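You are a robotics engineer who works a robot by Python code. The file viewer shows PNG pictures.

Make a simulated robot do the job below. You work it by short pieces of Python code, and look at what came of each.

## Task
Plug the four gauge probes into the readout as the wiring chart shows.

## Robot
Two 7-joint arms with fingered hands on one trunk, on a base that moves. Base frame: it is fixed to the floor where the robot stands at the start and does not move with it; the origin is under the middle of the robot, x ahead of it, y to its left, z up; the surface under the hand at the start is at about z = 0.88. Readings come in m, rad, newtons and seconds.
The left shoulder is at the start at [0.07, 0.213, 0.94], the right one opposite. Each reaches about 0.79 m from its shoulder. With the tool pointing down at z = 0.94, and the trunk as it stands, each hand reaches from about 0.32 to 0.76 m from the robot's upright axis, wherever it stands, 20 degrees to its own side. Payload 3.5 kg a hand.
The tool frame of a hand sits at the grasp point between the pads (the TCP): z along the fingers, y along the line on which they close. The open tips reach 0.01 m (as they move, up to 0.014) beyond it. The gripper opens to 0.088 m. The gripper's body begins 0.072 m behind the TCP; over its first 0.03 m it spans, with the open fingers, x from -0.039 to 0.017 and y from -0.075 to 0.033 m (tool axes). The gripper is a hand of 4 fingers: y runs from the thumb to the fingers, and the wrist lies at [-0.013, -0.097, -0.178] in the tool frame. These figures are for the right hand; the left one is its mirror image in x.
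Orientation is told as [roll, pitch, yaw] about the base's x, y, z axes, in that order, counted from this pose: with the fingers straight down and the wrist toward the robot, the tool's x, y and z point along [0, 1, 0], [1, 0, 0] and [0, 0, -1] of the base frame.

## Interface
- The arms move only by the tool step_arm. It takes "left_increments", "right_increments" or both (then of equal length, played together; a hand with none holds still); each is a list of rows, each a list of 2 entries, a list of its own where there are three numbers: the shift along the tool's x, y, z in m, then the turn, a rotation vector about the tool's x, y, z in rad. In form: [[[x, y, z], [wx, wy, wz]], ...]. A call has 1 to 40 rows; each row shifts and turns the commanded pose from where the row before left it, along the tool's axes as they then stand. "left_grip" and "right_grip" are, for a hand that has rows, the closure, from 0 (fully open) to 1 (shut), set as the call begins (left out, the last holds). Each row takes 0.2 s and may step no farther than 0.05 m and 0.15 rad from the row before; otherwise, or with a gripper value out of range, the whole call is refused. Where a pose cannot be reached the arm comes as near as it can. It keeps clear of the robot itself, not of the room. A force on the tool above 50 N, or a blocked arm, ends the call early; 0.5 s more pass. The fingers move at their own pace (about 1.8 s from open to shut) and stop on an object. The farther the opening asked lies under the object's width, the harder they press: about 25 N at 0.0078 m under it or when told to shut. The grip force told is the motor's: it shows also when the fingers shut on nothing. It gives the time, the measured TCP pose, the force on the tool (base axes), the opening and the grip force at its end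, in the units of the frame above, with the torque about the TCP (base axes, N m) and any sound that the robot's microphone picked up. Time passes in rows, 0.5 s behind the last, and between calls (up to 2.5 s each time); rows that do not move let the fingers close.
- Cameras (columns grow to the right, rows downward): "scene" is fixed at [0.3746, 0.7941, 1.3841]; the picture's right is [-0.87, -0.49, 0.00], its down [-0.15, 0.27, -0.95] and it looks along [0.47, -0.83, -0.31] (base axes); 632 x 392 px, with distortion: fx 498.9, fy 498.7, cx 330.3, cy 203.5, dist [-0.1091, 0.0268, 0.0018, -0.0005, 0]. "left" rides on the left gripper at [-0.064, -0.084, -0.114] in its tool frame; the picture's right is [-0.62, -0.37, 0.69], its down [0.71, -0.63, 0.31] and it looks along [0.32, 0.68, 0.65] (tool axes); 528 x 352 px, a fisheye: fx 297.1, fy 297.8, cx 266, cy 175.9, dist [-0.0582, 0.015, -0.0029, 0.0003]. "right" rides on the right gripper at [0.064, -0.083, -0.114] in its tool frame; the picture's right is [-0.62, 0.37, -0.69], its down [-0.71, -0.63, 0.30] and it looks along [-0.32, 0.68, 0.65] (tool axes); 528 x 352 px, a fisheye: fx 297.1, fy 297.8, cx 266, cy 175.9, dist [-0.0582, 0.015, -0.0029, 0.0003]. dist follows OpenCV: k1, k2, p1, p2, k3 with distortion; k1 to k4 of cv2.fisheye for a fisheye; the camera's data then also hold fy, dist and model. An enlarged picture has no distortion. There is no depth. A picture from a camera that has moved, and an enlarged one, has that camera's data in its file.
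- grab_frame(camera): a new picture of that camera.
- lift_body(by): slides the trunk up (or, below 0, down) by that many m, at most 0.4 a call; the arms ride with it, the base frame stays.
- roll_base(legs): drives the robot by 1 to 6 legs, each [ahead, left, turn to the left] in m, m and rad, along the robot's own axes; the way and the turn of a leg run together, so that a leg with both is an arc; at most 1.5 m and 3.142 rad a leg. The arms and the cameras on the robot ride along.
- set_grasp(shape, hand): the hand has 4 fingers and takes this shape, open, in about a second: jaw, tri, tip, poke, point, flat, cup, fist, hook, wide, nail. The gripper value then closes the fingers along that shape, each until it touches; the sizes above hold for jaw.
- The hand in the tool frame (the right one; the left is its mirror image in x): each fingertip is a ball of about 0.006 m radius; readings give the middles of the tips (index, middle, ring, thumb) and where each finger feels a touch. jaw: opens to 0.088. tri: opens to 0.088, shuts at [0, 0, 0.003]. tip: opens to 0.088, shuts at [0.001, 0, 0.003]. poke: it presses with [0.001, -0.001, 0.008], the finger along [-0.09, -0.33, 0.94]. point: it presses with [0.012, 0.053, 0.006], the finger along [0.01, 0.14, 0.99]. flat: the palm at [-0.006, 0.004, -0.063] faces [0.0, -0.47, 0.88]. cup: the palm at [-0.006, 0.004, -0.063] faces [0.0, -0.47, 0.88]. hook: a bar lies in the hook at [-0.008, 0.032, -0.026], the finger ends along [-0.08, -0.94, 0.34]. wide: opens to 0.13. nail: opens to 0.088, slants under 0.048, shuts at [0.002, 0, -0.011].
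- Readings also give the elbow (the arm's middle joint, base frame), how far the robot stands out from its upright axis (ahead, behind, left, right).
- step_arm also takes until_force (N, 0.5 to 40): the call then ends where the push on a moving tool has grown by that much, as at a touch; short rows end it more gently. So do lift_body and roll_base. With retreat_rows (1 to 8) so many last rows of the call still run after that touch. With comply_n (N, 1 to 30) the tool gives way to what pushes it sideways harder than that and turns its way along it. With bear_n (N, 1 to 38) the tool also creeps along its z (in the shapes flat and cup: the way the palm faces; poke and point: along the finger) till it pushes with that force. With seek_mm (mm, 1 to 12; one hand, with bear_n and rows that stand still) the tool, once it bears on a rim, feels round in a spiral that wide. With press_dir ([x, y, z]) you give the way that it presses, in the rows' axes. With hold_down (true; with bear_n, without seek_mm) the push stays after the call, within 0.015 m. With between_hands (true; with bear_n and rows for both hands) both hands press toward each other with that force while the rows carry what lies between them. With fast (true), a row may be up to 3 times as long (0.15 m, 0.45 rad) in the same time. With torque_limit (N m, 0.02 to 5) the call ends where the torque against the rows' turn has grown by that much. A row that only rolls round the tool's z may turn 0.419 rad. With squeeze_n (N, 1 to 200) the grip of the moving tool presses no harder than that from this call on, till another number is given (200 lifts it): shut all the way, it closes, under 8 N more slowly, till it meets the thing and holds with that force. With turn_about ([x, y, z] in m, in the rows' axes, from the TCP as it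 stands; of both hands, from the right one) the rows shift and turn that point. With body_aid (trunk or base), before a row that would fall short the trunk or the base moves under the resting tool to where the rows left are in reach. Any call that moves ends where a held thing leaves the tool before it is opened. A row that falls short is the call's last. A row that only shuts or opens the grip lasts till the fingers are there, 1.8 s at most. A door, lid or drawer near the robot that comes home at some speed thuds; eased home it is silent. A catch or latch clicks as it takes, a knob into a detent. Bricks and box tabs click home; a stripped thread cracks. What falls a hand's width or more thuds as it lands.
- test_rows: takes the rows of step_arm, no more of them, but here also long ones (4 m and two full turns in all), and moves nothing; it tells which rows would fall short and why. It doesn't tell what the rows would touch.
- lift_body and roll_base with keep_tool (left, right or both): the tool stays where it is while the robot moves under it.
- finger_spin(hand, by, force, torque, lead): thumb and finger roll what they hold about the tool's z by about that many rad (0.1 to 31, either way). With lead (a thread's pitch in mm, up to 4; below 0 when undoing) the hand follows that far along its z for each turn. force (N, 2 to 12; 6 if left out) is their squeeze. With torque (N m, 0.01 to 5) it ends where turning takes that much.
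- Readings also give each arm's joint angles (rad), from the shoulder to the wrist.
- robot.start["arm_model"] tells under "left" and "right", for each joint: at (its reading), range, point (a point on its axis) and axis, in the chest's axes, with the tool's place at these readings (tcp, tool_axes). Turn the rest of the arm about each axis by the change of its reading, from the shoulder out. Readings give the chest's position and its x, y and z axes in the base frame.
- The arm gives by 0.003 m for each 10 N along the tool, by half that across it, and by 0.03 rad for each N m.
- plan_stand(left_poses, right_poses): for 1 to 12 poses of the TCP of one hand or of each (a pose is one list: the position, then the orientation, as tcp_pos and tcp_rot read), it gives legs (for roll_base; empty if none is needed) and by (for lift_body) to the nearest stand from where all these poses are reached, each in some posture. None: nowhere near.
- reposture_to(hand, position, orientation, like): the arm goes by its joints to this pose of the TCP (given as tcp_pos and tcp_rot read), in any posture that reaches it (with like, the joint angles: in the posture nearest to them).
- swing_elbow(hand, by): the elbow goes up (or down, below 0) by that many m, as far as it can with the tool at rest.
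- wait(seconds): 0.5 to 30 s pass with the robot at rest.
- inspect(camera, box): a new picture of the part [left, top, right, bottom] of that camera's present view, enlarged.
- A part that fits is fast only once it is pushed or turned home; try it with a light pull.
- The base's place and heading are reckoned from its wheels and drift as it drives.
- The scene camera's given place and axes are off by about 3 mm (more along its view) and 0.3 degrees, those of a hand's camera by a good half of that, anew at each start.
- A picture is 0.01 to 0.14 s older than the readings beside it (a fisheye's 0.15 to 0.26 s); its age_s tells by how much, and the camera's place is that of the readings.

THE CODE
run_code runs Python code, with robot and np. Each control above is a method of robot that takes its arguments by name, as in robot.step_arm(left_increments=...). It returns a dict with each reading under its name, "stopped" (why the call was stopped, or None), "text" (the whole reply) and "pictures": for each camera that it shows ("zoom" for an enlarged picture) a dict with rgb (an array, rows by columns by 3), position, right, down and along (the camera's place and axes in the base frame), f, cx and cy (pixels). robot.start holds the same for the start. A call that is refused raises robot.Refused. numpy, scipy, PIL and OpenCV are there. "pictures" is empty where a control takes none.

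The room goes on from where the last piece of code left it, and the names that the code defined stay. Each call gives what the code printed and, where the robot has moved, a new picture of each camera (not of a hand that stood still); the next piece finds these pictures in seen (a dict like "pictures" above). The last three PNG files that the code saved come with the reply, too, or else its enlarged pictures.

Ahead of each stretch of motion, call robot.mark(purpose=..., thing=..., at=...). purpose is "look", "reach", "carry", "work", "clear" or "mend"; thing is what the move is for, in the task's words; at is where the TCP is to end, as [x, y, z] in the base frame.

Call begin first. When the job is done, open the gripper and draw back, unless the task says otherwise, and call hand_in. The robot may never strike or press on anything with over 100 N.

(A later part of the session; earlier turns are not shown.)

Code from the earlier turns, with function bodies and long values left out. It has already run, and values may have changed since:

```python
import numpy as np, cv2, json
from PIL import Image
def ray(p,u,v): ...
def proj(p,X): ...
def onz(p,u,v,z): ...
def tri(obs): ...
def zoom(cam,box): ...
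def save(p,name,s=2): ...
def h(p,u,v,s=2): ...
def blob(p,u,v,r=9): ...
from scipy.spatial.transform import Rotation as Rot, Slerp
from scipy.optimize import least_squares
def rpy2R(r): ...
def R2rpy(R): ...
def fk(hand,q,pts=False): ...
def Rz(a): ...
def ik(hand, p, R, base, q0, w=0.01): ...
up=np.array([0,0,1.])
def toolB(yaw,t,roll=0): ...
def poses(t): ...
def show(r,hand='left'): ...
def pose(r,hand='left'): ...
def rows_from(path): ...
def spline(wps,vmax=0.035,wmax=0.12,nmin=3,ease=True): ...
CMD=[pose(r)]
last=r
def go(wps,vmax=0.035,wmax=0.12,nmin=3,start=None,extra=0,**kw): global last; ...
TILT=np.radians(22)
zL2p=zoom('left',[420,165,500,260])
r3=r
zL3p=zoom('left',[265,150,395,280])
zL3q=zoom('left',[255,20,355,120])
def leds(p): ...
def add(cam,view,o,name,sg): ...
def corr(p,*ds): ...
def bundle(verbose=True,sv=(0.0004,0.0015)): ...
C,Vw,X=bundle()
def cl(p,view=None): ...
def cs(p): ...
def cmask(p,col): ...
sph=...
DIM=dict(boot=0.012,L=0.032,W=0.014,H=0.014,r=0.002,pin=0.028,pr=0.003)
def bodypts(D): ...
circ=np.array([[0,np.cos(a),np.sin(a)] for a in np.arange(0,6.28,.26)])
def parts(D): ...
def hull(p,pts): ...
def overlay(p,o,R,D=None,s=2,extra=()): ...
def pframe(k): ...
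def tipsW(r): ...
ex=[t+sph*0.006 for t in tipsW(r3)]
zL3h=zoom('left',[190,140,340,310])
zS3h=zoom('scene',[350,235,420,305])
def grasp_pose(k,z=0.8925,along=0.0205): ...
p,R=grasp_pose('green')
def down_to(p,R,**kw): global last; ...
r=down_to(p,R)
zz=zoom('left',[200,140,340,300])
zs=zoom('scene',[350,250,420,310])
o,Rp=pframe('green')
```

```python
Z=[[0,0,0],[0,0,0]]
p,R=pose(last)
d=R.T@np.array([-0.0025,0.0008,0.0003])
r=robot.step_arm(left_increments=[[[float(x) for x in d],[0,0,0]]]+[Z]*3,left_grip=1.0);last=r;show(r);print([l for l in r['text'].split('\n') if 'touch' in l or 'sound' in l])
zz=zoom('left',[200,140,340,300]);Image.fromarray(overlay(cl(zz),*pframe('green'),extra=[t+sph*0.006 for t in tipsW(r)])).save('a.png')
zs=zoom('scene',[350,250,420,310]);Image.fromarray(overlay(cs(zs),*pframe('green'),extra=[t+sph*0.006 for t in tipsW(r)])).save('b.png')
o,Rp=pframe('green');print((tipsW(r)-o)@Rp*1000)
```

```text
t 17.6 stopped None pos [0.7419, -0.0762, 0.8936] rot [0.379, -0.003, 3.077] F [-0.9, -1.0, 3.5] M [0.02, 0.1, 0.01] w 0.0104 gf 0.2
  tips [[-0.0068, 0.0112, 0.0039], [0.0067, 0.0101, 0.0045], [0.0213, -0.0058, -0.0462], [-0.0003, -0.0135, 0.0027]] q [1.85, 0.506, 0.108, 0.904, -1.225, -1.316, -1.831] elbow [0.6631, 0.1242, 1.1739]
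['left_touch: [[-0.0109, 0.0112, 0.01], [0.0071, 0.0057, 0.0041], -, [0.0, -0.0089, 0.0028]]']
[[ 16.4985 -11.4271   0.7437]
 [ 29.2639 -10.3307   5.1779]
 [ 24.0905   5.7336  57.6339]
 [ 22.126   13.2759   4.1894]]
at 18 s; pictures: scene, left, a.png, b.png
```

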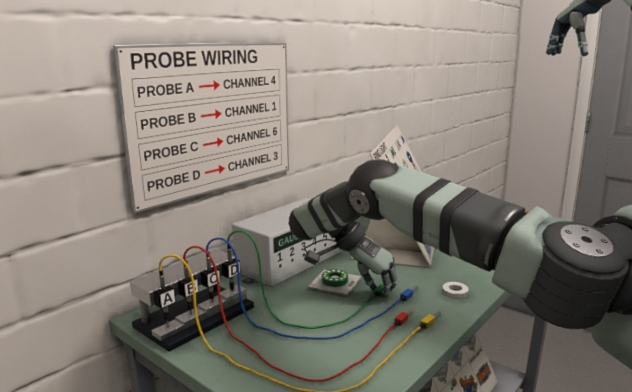

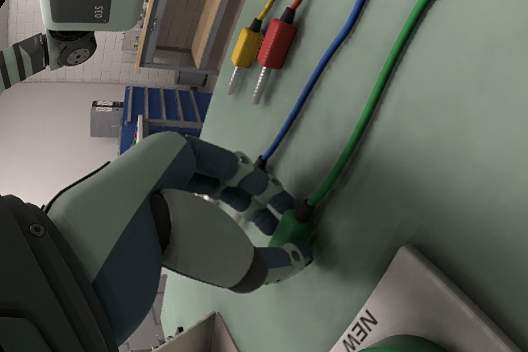

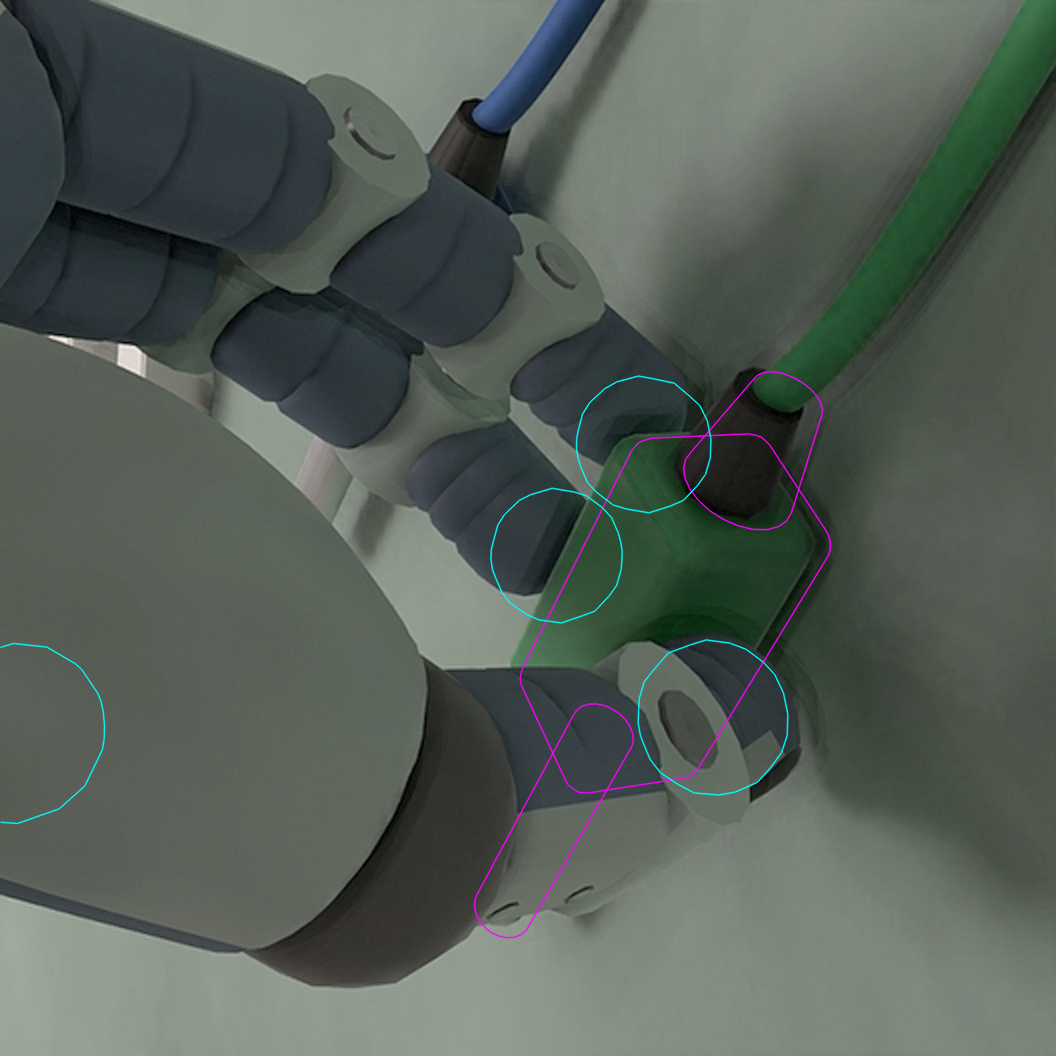

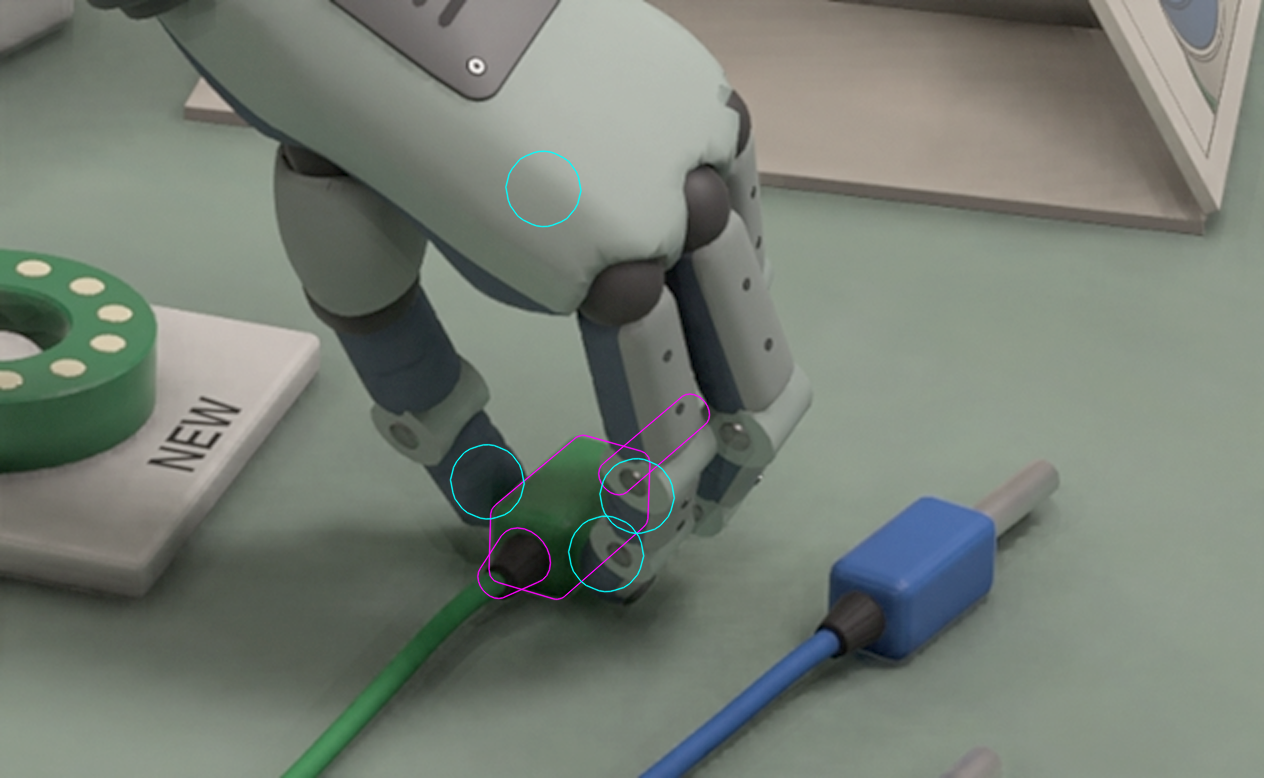

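```python
def tl(r): print([l for l in r['text'].split('\n') if any(w in l for w in ('touch','sound','heard','stop','seek','sank','mean'))])
r=robot.step_arm(left_increments=[Z]*2,left_grip=1.0);last=r;show(r);tl(r)
zz=zoom('left',[200,140,340,300]);Image.fromarray(overlay(cl(zz),*pframe('green'),extra=[t+sph*0.006 for t in tipsW(r)])).save('a.png')
zs=zoom('scene',[350,250,420,310]);Image.fromarray(overlay(cs(zs),*pframe('green'),extra=[t+sph*0.006 for t in tipsW(r)])).save('b.png')
o,Rp=pframe('green');print((tipsW(r)-o)@Rp*1000)
```

```text
t 18.5 stopped None pos [0.7415, -0.0761, 0.8942] rot [0.381, -0.001, 3.077] F [-0.7, -1.6, 4.2] M [0.02, 0.04, 0.03] w 0.0058 gf 25.4
  tips [[-0.0083, 0.0095, 0.003], [0.0089, 0.0089, 0.003], [0.0208, -0.0063, -0.051], [0.0002, -0.0119, 0.0015]] q [1.85, 0.506, 0.108, 0.904, -1.225, -1.314, -1.831] elbow [0.6631, 0.1242, 1.1739]
['left_mean force: [-0.44, -0.26, 3.8]', 'left_touch: [[-0.0105, 0.006, 0.0055], [0.0085, 0.0055, 0.0029], -, [0.0001, -0.0088, 0.0027]]', 'right_mean force: [-0.11, 0.17, -0.3]']
[[ 14.7114 -10.1178   1.5876]
 [ 30.6788  -9.5326   7.9828]
 [ 21.6659   5.7339  62.5204]
 [ 22.0725  11.277    6.1193]]
at 18 s; pictures: scene, left, a.png, b.png
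```

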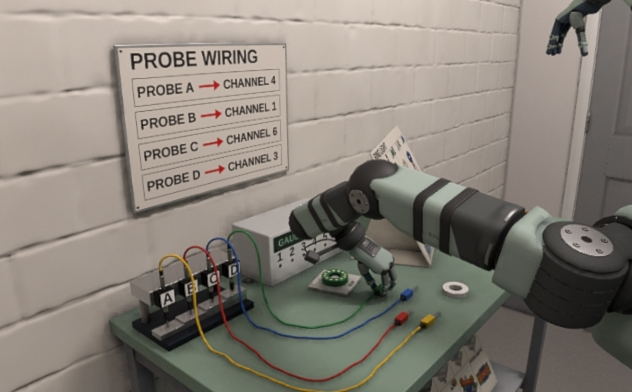

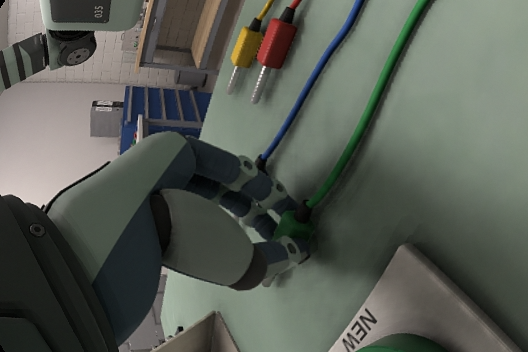

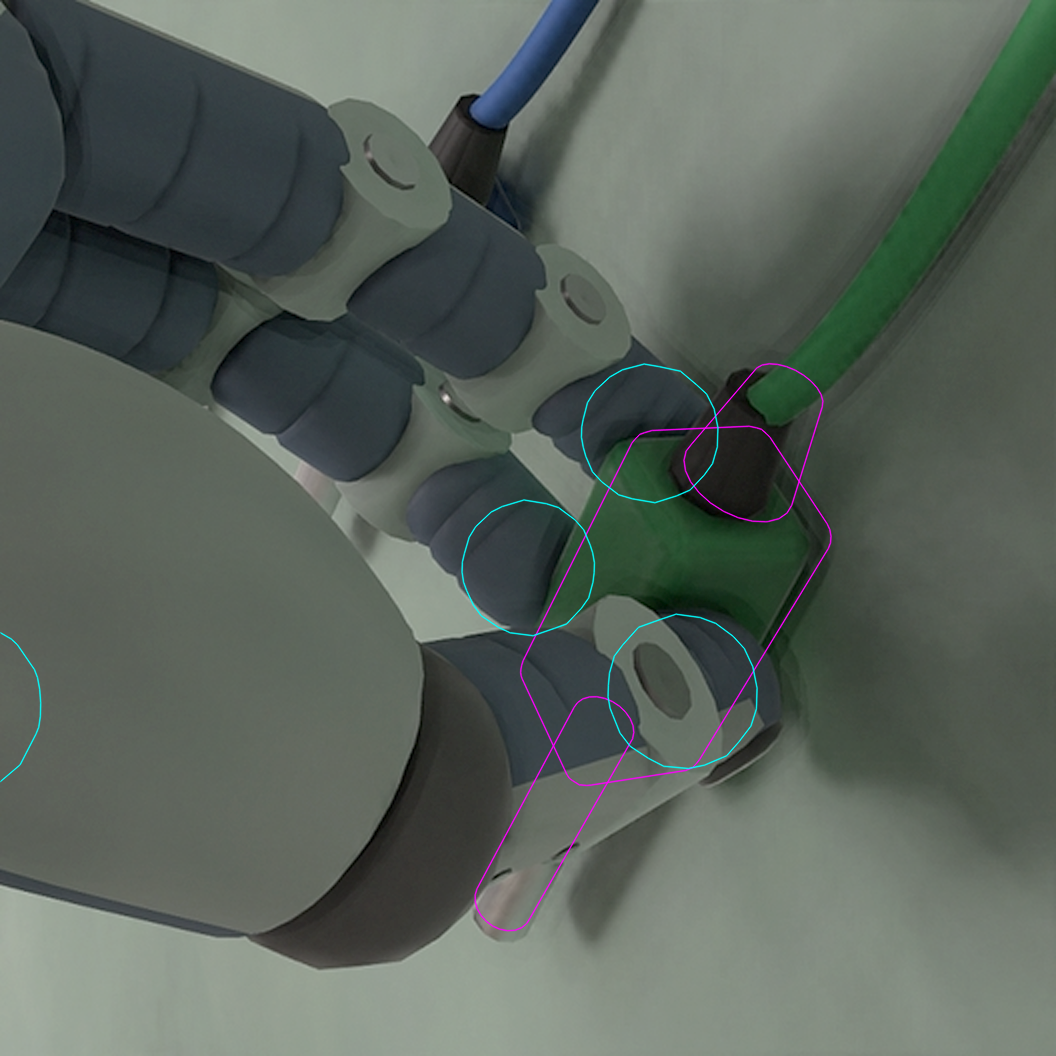

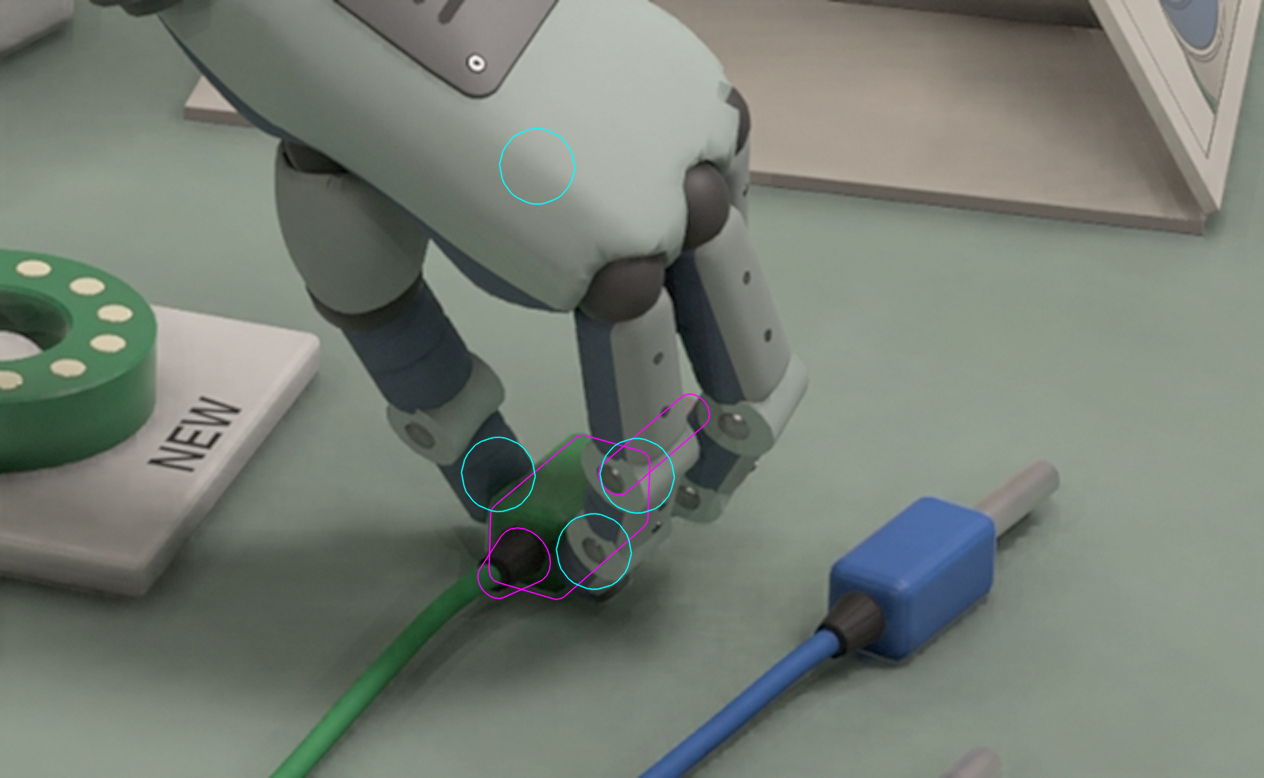

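```python
SK=np.array([X['s%d'%i] for i in range(6)]);dS=SK[0]-SK[5];YS=np.arctan2(dS[1],dS[0])-np.pi/2
aS=np.array([np.cos(YS),np.sin(YS),0]);lS=np.cross(up,aS);FS=np.array([aS,lS,up]).T;print(np.degrees(YS))
def sl(Ra,Rb,u): return Slerp([0,1],Rot.from_matrix([Ra,Rb]))(u).as_matrix()
RS=toolB(YS,TILT)
pre=SK[2]-aS*(0.0505+0.016)+up*0.0065
robot.mark(purpose='carry',thing='plug of probe D (green) to channel 3',at=[float(x) for x in pre])
p,R=pose(last);CMD[0]=(p-[0,0,.001],R)
r=go([(p+[0.002,0,0.04],sl(R,RS,0.08)),(np.array([0.79,-0.07,0.975]),sl(R,RS,0.6)),(pre-aS*0.012+up*0.022,sl(R,RS,0.97)),(pre,RS)],vmax=0.022,wmax=0.1);tl(r)
r4=r
zz=zoom('left',[200,160,360,345]);save(zz,'a.png')
zs=zoom('scene',[270,215,350,285]);save(zs,'b.png')
zr=zoom('right',[0,10,40,60]);save(zr,'c.png')
```

```text
-9.763751945841507
t 22.7 stopped None pos [0.872, -0.0784, 0.9273] rot [0.386, 0.001, -1.739] F [0.5, 0.1, -0.9] M [-0.04, -0.02, -0.01] w 0.0065 gf 17.2
  tips [[-0.0063, 0.0087, 0.0028], [0.0067, 0.0079, 0.0029], [0.021, -0.0025, -0.056], [-0.0014, -0.0136, 0.0032]] q [2.236, 0.401, -0.262, 1.374, -0.604, -0.291, -1.267] elbow [0.628, 0.1295, 1.2715]
  rows 19 off cmd [ 0.5885  1.7493 -0.7041] [ 0.0006 -0.0022  0.0022]
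['left_touch: [[-0.0065, 0.0057, 0.0025], [0.0072, 0.0055, 0.0031], -, [-0.0011, -0.0096, 0.0026]]']
at 23 s; pictures: scene, left, a.png, b.png, c.png
```

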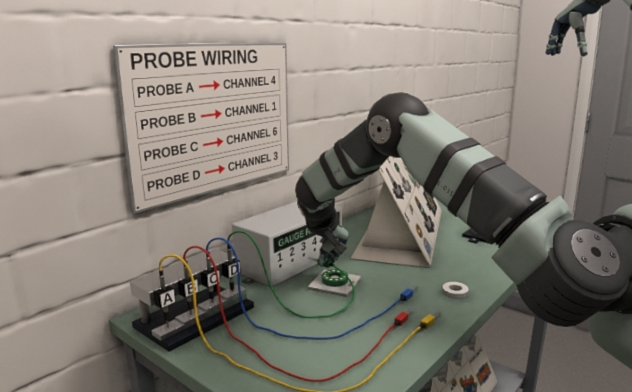

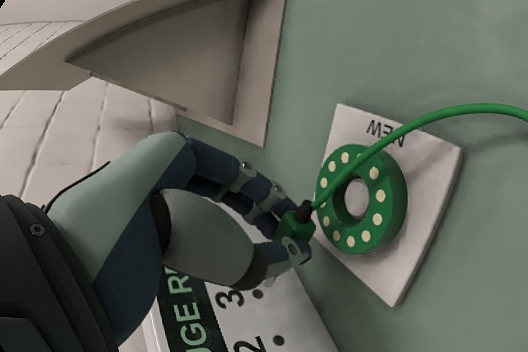

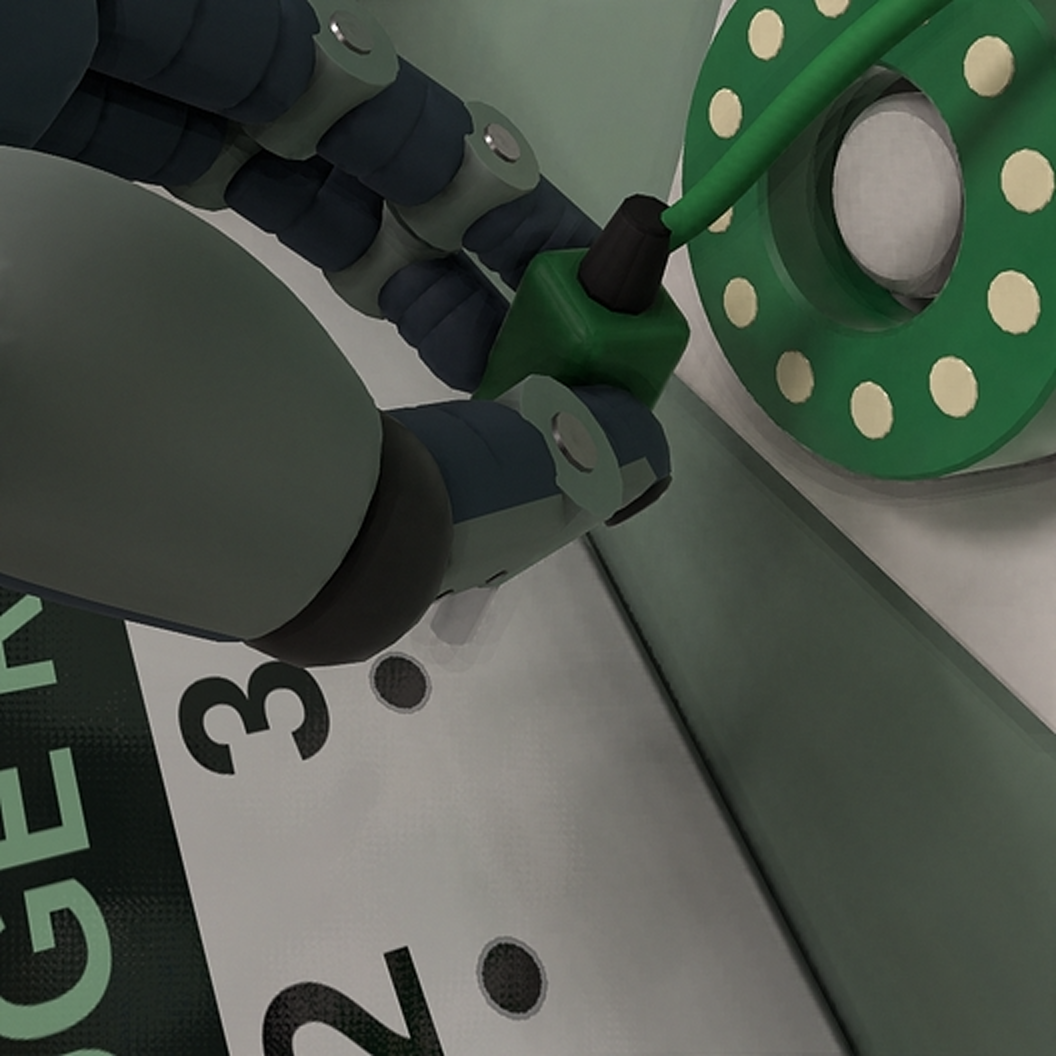

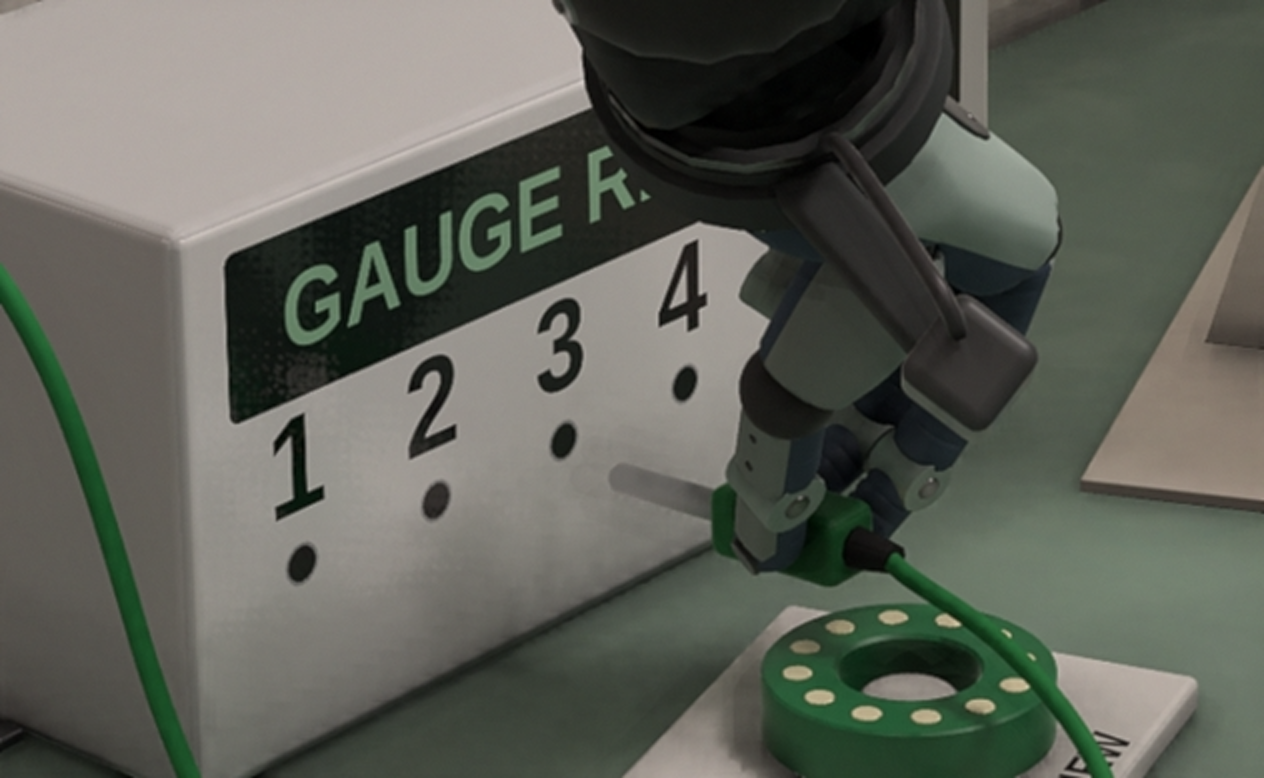

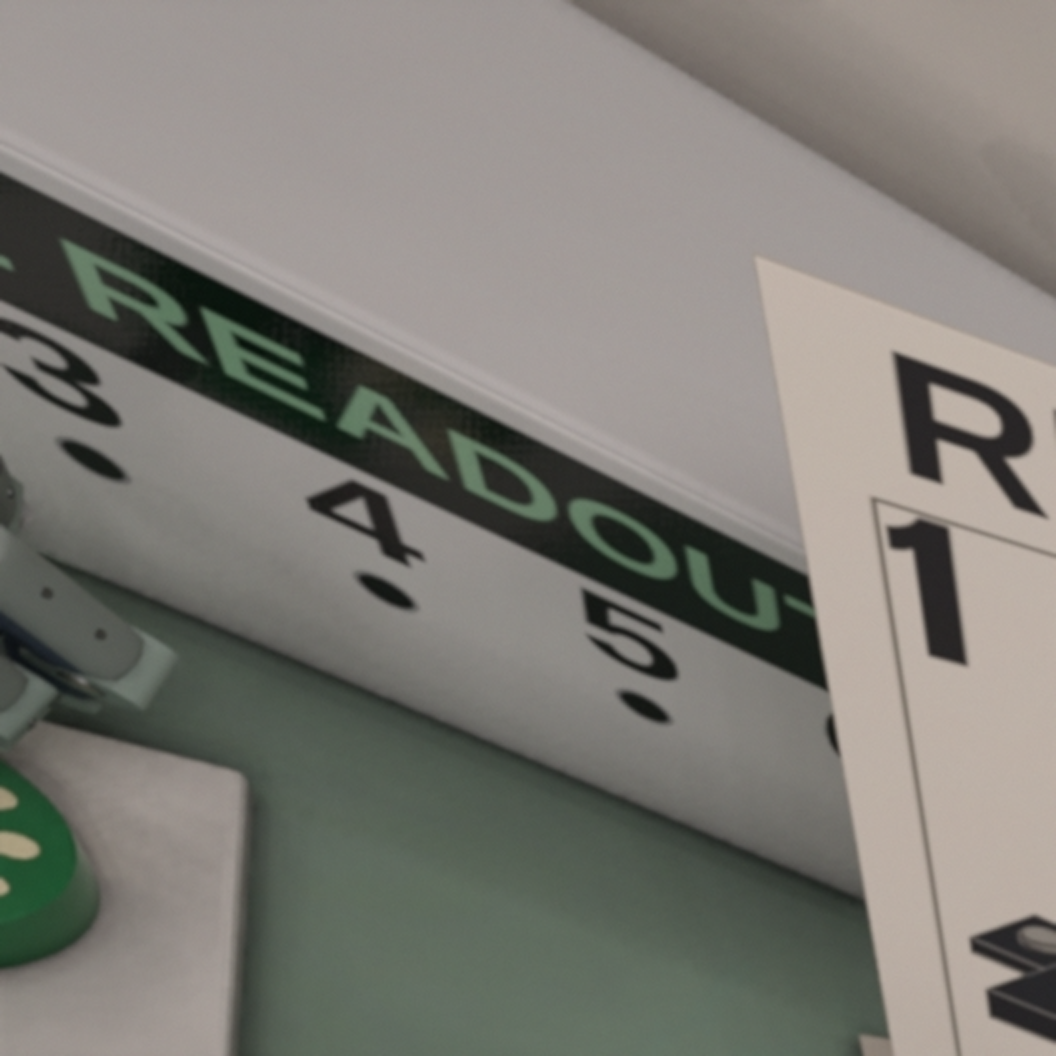

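```python
def bright(p,name,s=2,gm=0.55):
    im=cv2.resize(np.ascontiguousarray(p['rgb']),None,fx=s,fy=s,interpolation=cv2.INTER_CUBIC)
    Image.fromarray(np.clip(255*(im/255.)**gm*1.1,0,255).astype(np.uint8)).save(name)
zH=zoom('left',[235,195,335,305]);bright(zH,'a.png')
zSc=zoom('scene',[295,245,340,275]);bright(zSc,'b.png')
zA=zoom('left',[235,130,420,351]);bright(zA,'c.png')
```

```text
at 23 s; pictures: a.png, b.png, c.png
```

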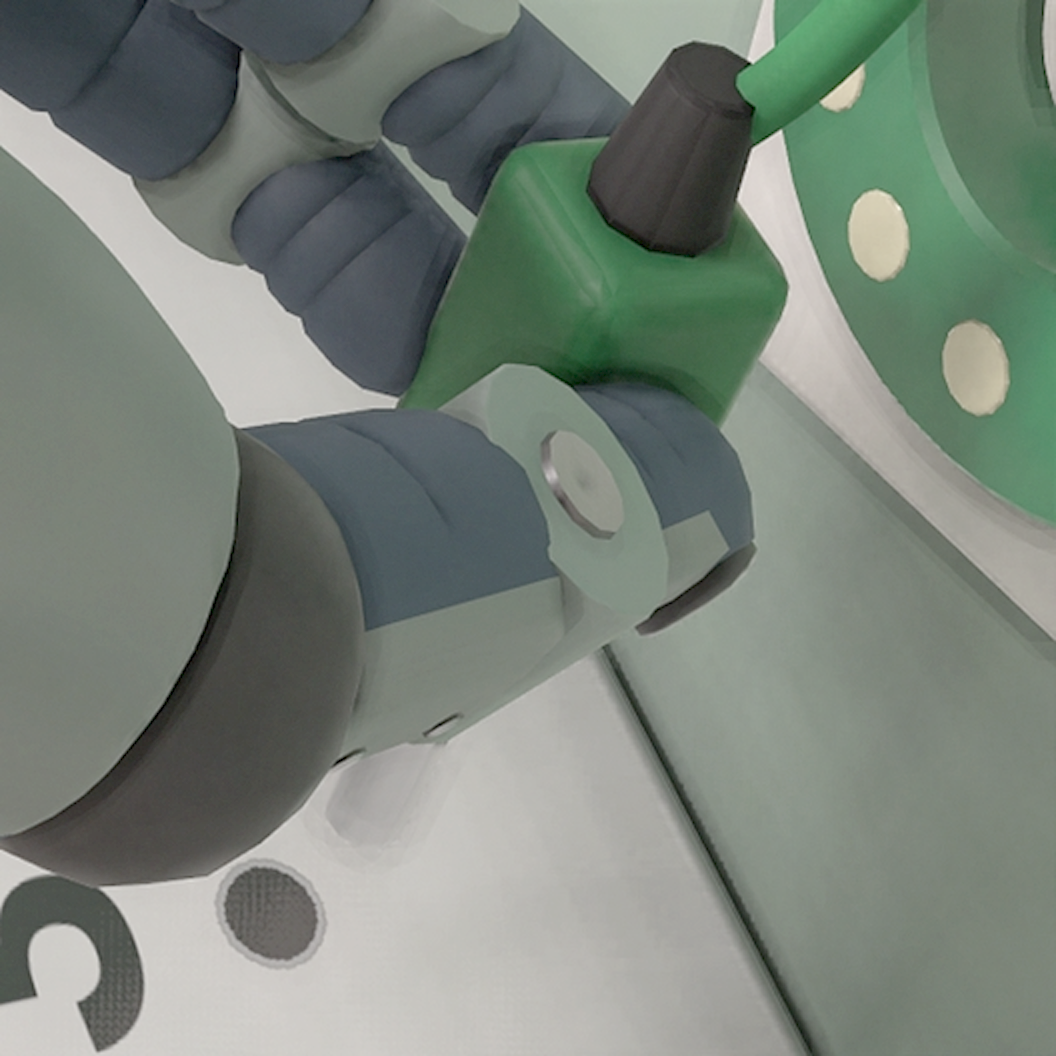

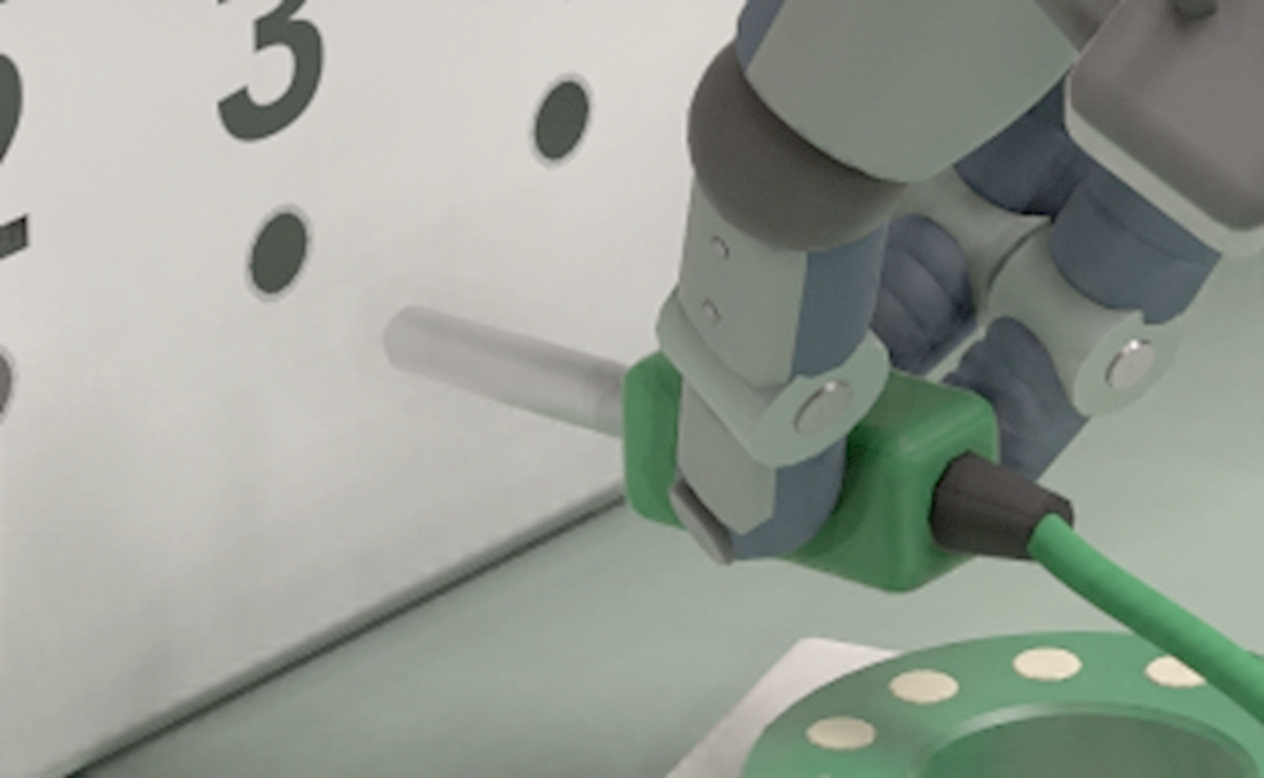

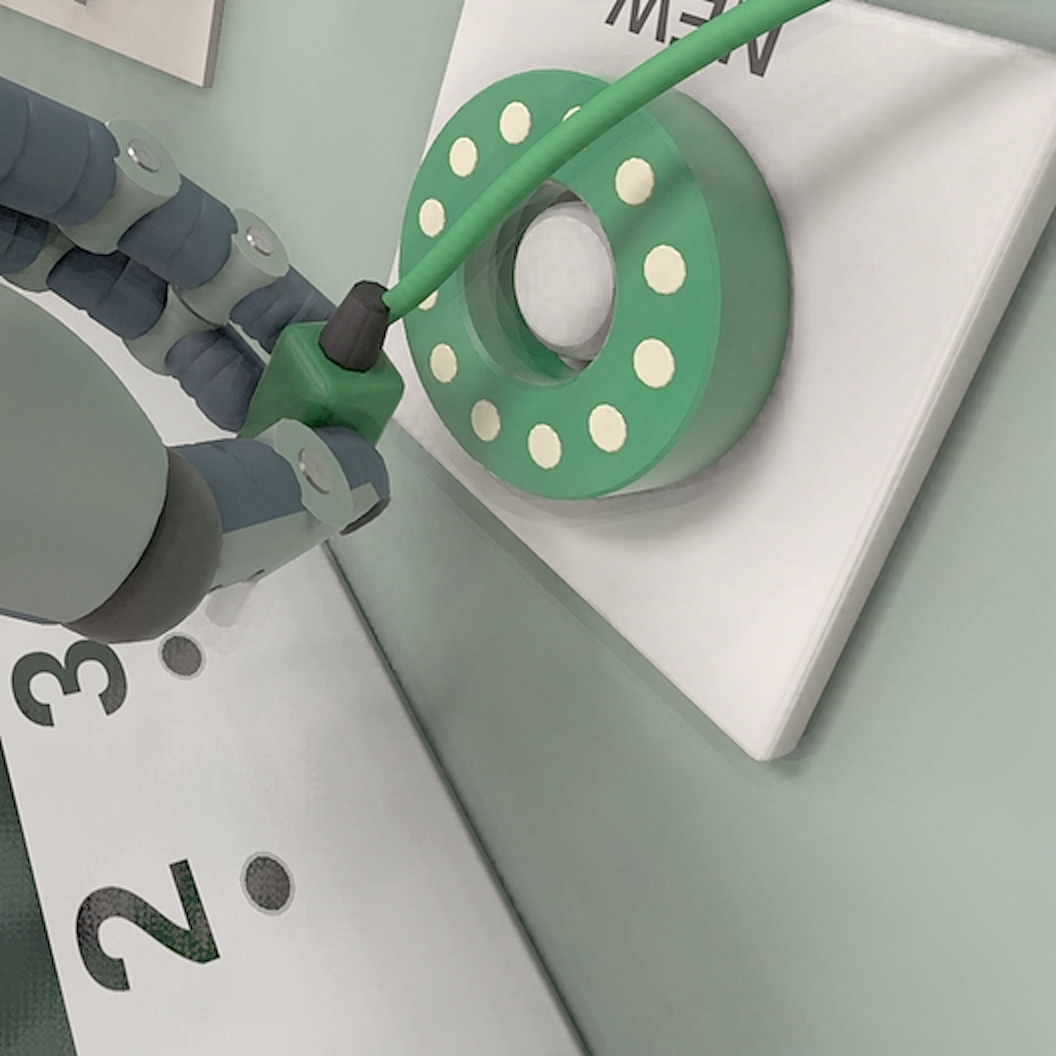

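```python
def add_leds(p,view,pts=None):
    pc=cl(p);names=['led%d'%i for i in range(12)];pr=proj(pc,[X[n] for n in names])
    for u,v,_ in leds(p):
        i=np.argmin(np.linalg.norm(pr-[u,v],axis=1))
        if pts is None or min(np.hypot(u*2-a,v*2-b) for a,b in pts)<10:
            add('L',view,(p,u,v),names[i],.5);print(names[i],np.round(pr[i]-[u,v],1),end=' ')
add_leds(zA,'L4',[(515,122),(463,157),(431,217),(443,363),(485,420),(544,445),(607,428),(654,363),(665,269),(635,181)])
add('L','L4',blob(*h(zA,182,656),r=15),'s2',.4);add('L','L4',blob(*h(zA,268,883),r=20),'s1',.4)
add('L','L4',blob(*h(zH,271,913),r=32),'s2',.6)
C,Vw,X=bundle()
SK=np.array([X['s%d'%i] for i in range(6)]);dS=SK[0]-SK[5];YS=np.arctan2(dS[1],dS[0])-np.pi/2
aS=np.array([np.cos(YS),np.sin(YS),0]);lS=np.cross(up,aS);FS=np.array([aS,lS,up]).T;print(np.degrees(YS))
def sdist(H,q):
    return np.array([-cv2.pointPolygonTest(H,(float(a),float(b)),True) for a,b in q])
def sd2(H,q):
    H=H.astype(float);A=H;B=np.roll(H,-1,0);E=B-A;n=np.c_[E[:,1],-E[:,0]];L_=np.linalg.norm(n,axis=1);ok=L_>1e-6;n=n[ok]/L_[ok,None];A=A[ok]
    if ((H.mean(0)-A[0])@n[0])>0: n=-n
    return ((np.array(q)[:,None]-A[None])*n[None]).sum(2).max(1)
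def hull64(p,pts):
    u=proj(p,pts);i=cv2.convexHull(u.astype(np.float32),returnPoints=False)[:,0];return u[i]
def fitplug(views,o0,R0_,r=None):
    prt=parts(DIM)
    def f(x):
        o=o0+x[:3];R=R0_@Rot.from_rotvec(x[3:]).as_matrix();out=[]
        for p,pts,sg in views:
            for j,q in pts.items():
                out.append(sd2(hull64(p,prt[j]@R.T+o),(np.array(q,float)+.5)/2-.5)/sg[j])
        out.append(x[:3]/0.006);out.append(x[3:]/0.2)
        return np.concatenate(out)
    s=least_squares(f,np.zeros(6),x_scale=[.001]*3+[.02]*3,diff_step=None,loss='soft_l1')
    x=s.x;cov=np.linalg.inv(s.jac.T@s.jac);print('rms',np.sqrt((s.fun[:-6]**2).mean()).round(2),'sd',np.sqrt(np.diag(cov))*1000)
    return o0+x[:3],R0_@Rot.from_rotvec(x[3:]).as_matrix()
hp={0:[(550,141),(590,139),(516,149),(495,178),(470,238),(440,310),(410,388),(745,212),(775,257),(788,290),(780,318),(755,365),(728,415)],
    1:[(327,806),(335,830),(362,845),(390,838),(410,805),(430,768),(340,778)],
    2:[(696,42),(672,52),(640,100),(605,150),(722,47),(750,148),(738,195)]}
sp={0:[(623,400),(624,450),(627,495),(645,517),(640,362),(820,572),(870,587),(900,591),(940,572),(910,374),(960,387),(990,403),(999,440)],
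    1:[(450,313),(520,333),(600,357),(420,378),(500,403),(590,429),(384,340),(395,318),(412,306),(392,365)],
    2:[(1000,466),(1050,490),(1072,508),(980,555),(1020,559)]}
pH=cl(zH,'L4');pS=cs(zSc)
p,R=pose(r4);o0=p-aS*0.0215-up*0.0065
o,Rp=fitplug([(pH,hp,[1,2,1.5]),(pS,sp,[1,1,1.5])],o0,FS)
def report(o,Rp,i,r):
    tip=o+Rp[:,0]*0.072
    print('tip rel socket (a,l,u) mm',(tip-SK[i])@FS*1000,'axis',Rp[:,0]@FS,'rot',Rot.from_matrix(FS.T@Rp).as_rotvec(degrees=True))
    print('tips in plug frame',(tipsW(r)-o)@Rp*1000);return tip
report(o,Rp,2,r4)
Image.fromarray(overlay(pH,o,Rp,extra=[SK[2]+circ@FS.T*0.0035])).save('a.png');Image.fromarray(overlay(pS,o,Rp,extra=[SK[2]+circ@FS.T*0.0035])).save('b.png')
```

```text
led7 [ 0.3 -8.9] led8 [-0.1 -8.2] led5 [ 1.5 -9.3] led9 [-0.2 -7.4] led4 [ 1.2 -9.5] led3 [ 1.1 -8.7] led11 [-0.4 -6.6] led0 [-0.4 -7.2] led2 [ 0.7 -7.7] led1 [ 0.2 -7. ] S S 18 rms px 0.06 max 0.19
S S 12 rms px 0.11 max 0.28
R0 R0 18 rms px 0.06 max 0.13
L L1 18 rms px 0.1 max 0.26
L L2 12 rms px 0.06 max 0.12
L L3 10 rms px 0.06 max 0.12
L L2 3 rms px 0.36 max 0.71
S S 8 rms px 1.14 max 2.18
R0 R0 8 rms px 1.27 max 2.35
L L1 8 rms px 0.36 max 0.65
L L2 5 rms px 0.63 max 1.11
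L L3 3 rms px 0.67 max 1.44
L L3 4 rms px 0.42 max 0.94
L L4 12 rms px 0.16 max 0.32
L L4 1 rms px 0.16 max 0.2
L [-1.3524 -0.5543 -2.0947  0.5932 -3.1723  0.9794]
R0 [ 2.5064 -6.2486  1.4061  5.3222 -0.416  -4.5202]
S [ 2.8658  1.842   5.1684  0.4766 -0.088   0.3678]
L1 [-0.1024 -0.0566 -0.2958  0.0987 -0.3999 -0.6527]
L2 [-0.0324  0.9289  0.5896 -1.2839  0.0688  1.5157]
L3 [ 0.3564 -0.2385  0.1282  1.5367  0.1995 -0.4462]
L4 [-0.2684 -0.3868 -0.4821 -0.1396 -0.5833 -0.0321]
sd L [1.5028 0.4992 0.9802 1.9726 1.421  2.0164]
blueboot [ 0.6902 -0.062   0.8877] [0.5162 0.5874 1.8723]
bluetip [ 0.6802 -0.1335  0.8878] [0.6122 0.7862 1.9697]
greenboot [ 0.7444 -0.0539  0.8878] [0.4947 0.537  1.8589]
greentip [ 0.7399 -0.1255  0.8885] [0.6655 0.897  2.2092]
redboot [0.6643 0.0319 0.8876] [0.5879 0.6027 1.8908]
redtip [ 0.6555 -0.0398  0.8875] [0.5842 0.66   1.9397]
s0 [ 0.9515 -0.0156  0.9225] [0.5399 0.6279 1.7857]
s1 [ 0.945  -0.0531  0.9225] [0.5232 0.6133 1.7834]
s2 [ 0.9386 -0.0906  0.9225] [0.53   0.6081 1.7825]
s3 [ 0.9322 -0.1281  0.9225] [0.5567 0.6102 1.7827]
s4 [ 0.9257 -0.1656  0.9226] [0.6009 0.6197 1.784 ]
s5 [ 0.9193 -0.2031  0.9226] [0.6607 0.6384 1.7864]
yellowboot [0.6198 0.0181 0.8875] [0.5833 0.6732 1.9051]
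yellowtip [ 0.6043 -0.0523  0.8878] [0.6422 0.8067 1.9714]
-9.735248579173021
rms 2.48 sd [ 0.2751  0.3966  0.2873 32.349   3.7547  4.5504]
tip rel socket (a,l,u) mm [-13.9503   0.1551  -3.9783] axis [ 0.9992  0.0305 -0.0272] rot [-0.8592  1.5451  1.7624]
tips in plug frame [[13.1733 -6.3238  2.1039]
 [25.1373 -5.9523  7.2395]
 [14.885   3.7693 67.0913]
 [18.4621 15.8038  4.0676]]
at 23 s; pictures: a.png, b.png
```

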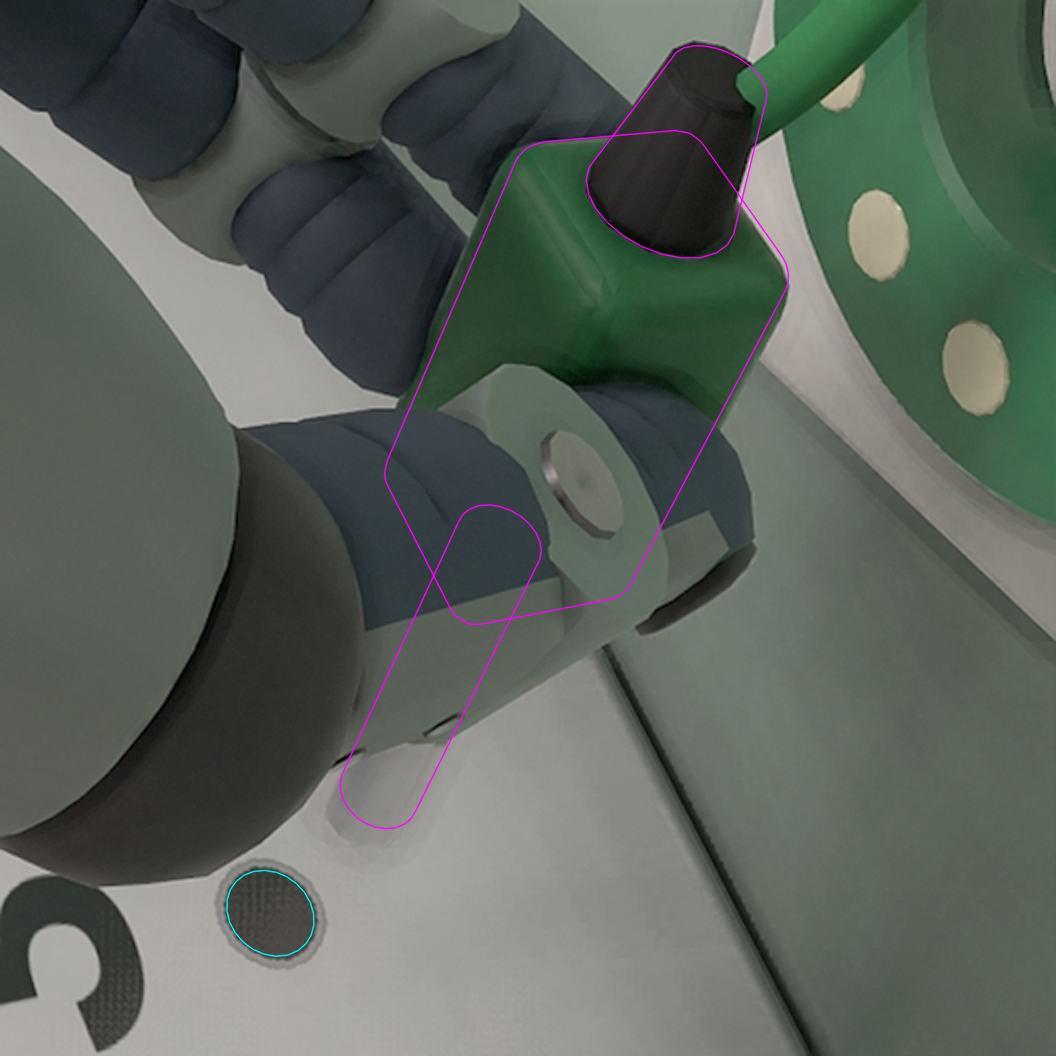

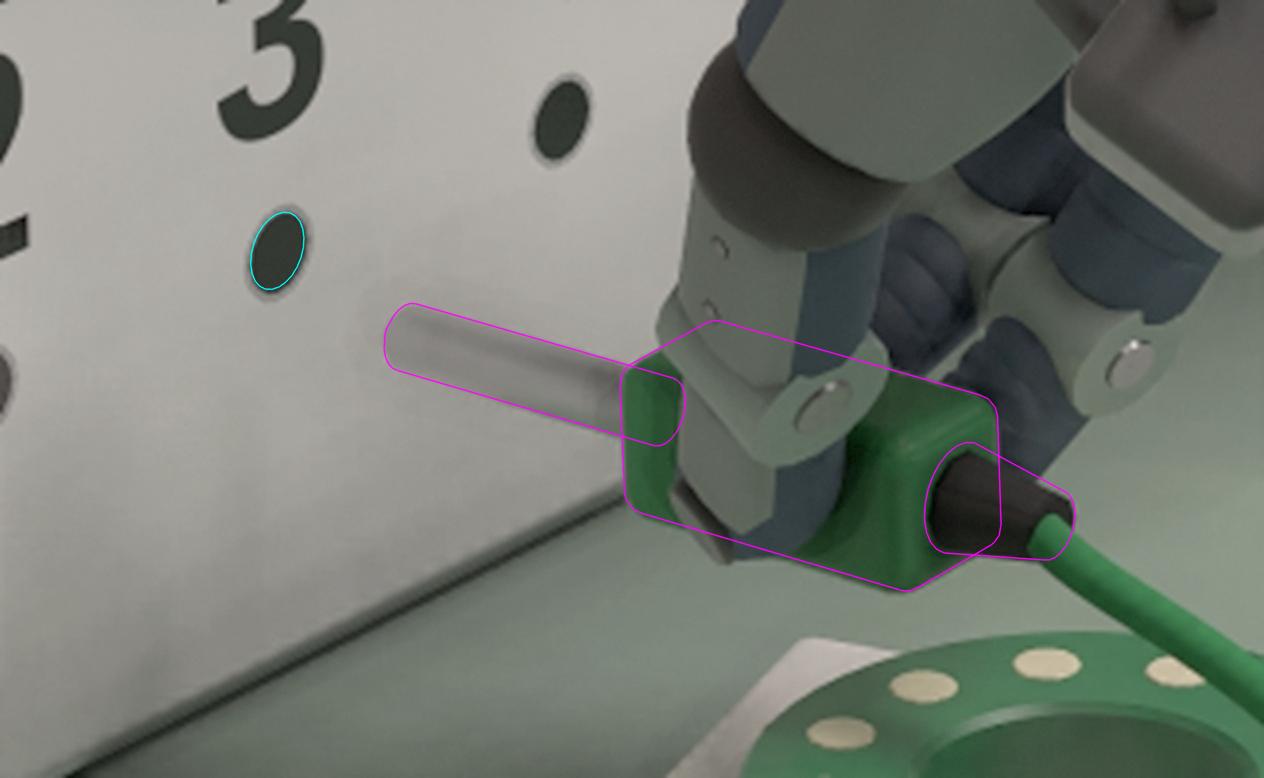

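```python
def parts(D):
    e=D['boot']+D['L'];ex=np.array([1.,0,0])
    return [bodypts(D),np.r_[circ*D['pr']+ex*e,circ*D['pr']+ex*(e+D['pin']-D.get('ch',.0015)),circ*D['pr']*.5+ex*(e+D['pin'])],np.r_[circ*D.get('b0',0.0029),circ*D.get('b1',0.0044)+ex*D['boot']]]
for vs in ([(pH,hp,[1,2,1.5])],[(pS,sp,[1,1,1.5])],[(pH,hp,[1,2,1.5]),(pS,sp,[1,1,1.5])]):
    o,Rp=fitplug(vs,o0,FS);report(o,Rp,2,r4)
    if len(vs)==1 and vs[0][0] is pH:
        Image.fromarray(overlay(pH,o,Rp,extra=[SK[2]+circ@FS.T*0.0035]+[t+sph*0.006 for t in tipsW(r4)])).save('a.png');Image.fromarray(overlay(pS,o,Rp,extra=[SK[2]+circ@FS.T*0.0035]+[t+sph*0.006 for t in tipsW(r4)])).save('b.png')
Image.fromarray(overlay(cl(zL3q,'L3'),*pframe('red'))).save('c.png')
```

```text
rms 0.77 sd [ 0.3935  0.5955  0.5639 23.0099  5.7015  5.6127]
tip rel socket (a,l,u) mm [-19.0088   4.019    0.6607] axis [ 0.9991  0.0116 -0.0411] rot [1.0974 2.3613 0.6421]
tips in plug frame [[ 18.4779 -11.3842  -2.8261]
 [ 30.3588 -10.606    2.455 ]
 [ 19.0781   0.9747  61.7887]
 [ 23.3228  10.8955  -1.5609]]
rms 0.92 sd [ 2.1537  3.9145  2.0839 37.3903  4.9329  7.5355]
tip rel socket (a,l,u) mm [-16.6313   2.9477  -2.3582] axis [ 0.9993  0.0243 -0.028 ] rot [-2.8346  1.5684  1.4327]
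tips in plug frame [[15.8686 -9.534   0.1362]
 [27.8255 -9.2653  5.2946]
 [17.4604 -1.6708 65.434 ]
 [21.0178 12.5453  2.8652]]
rms 2.51 sd [ 0.2517  0.3709  0.2914 34.5782  4.0366  4.7067]
tip rel socket (a,l,u) mm [-13.9776   0.3248  -3.8769] axis [ 0.9991  0.0342 -0.0246] rot [-1.1739  1.3917  1.9757]
tips in plug frame [[13.1803 -6.2909  2.119 ]
 [25.159  -5.9914  7.2251]
 [15.0983  3.4327 67.157 ]
 [18.5547 15.8061  4.1922]]
at 23 s; pictures: a.png, b.png, c.png
```

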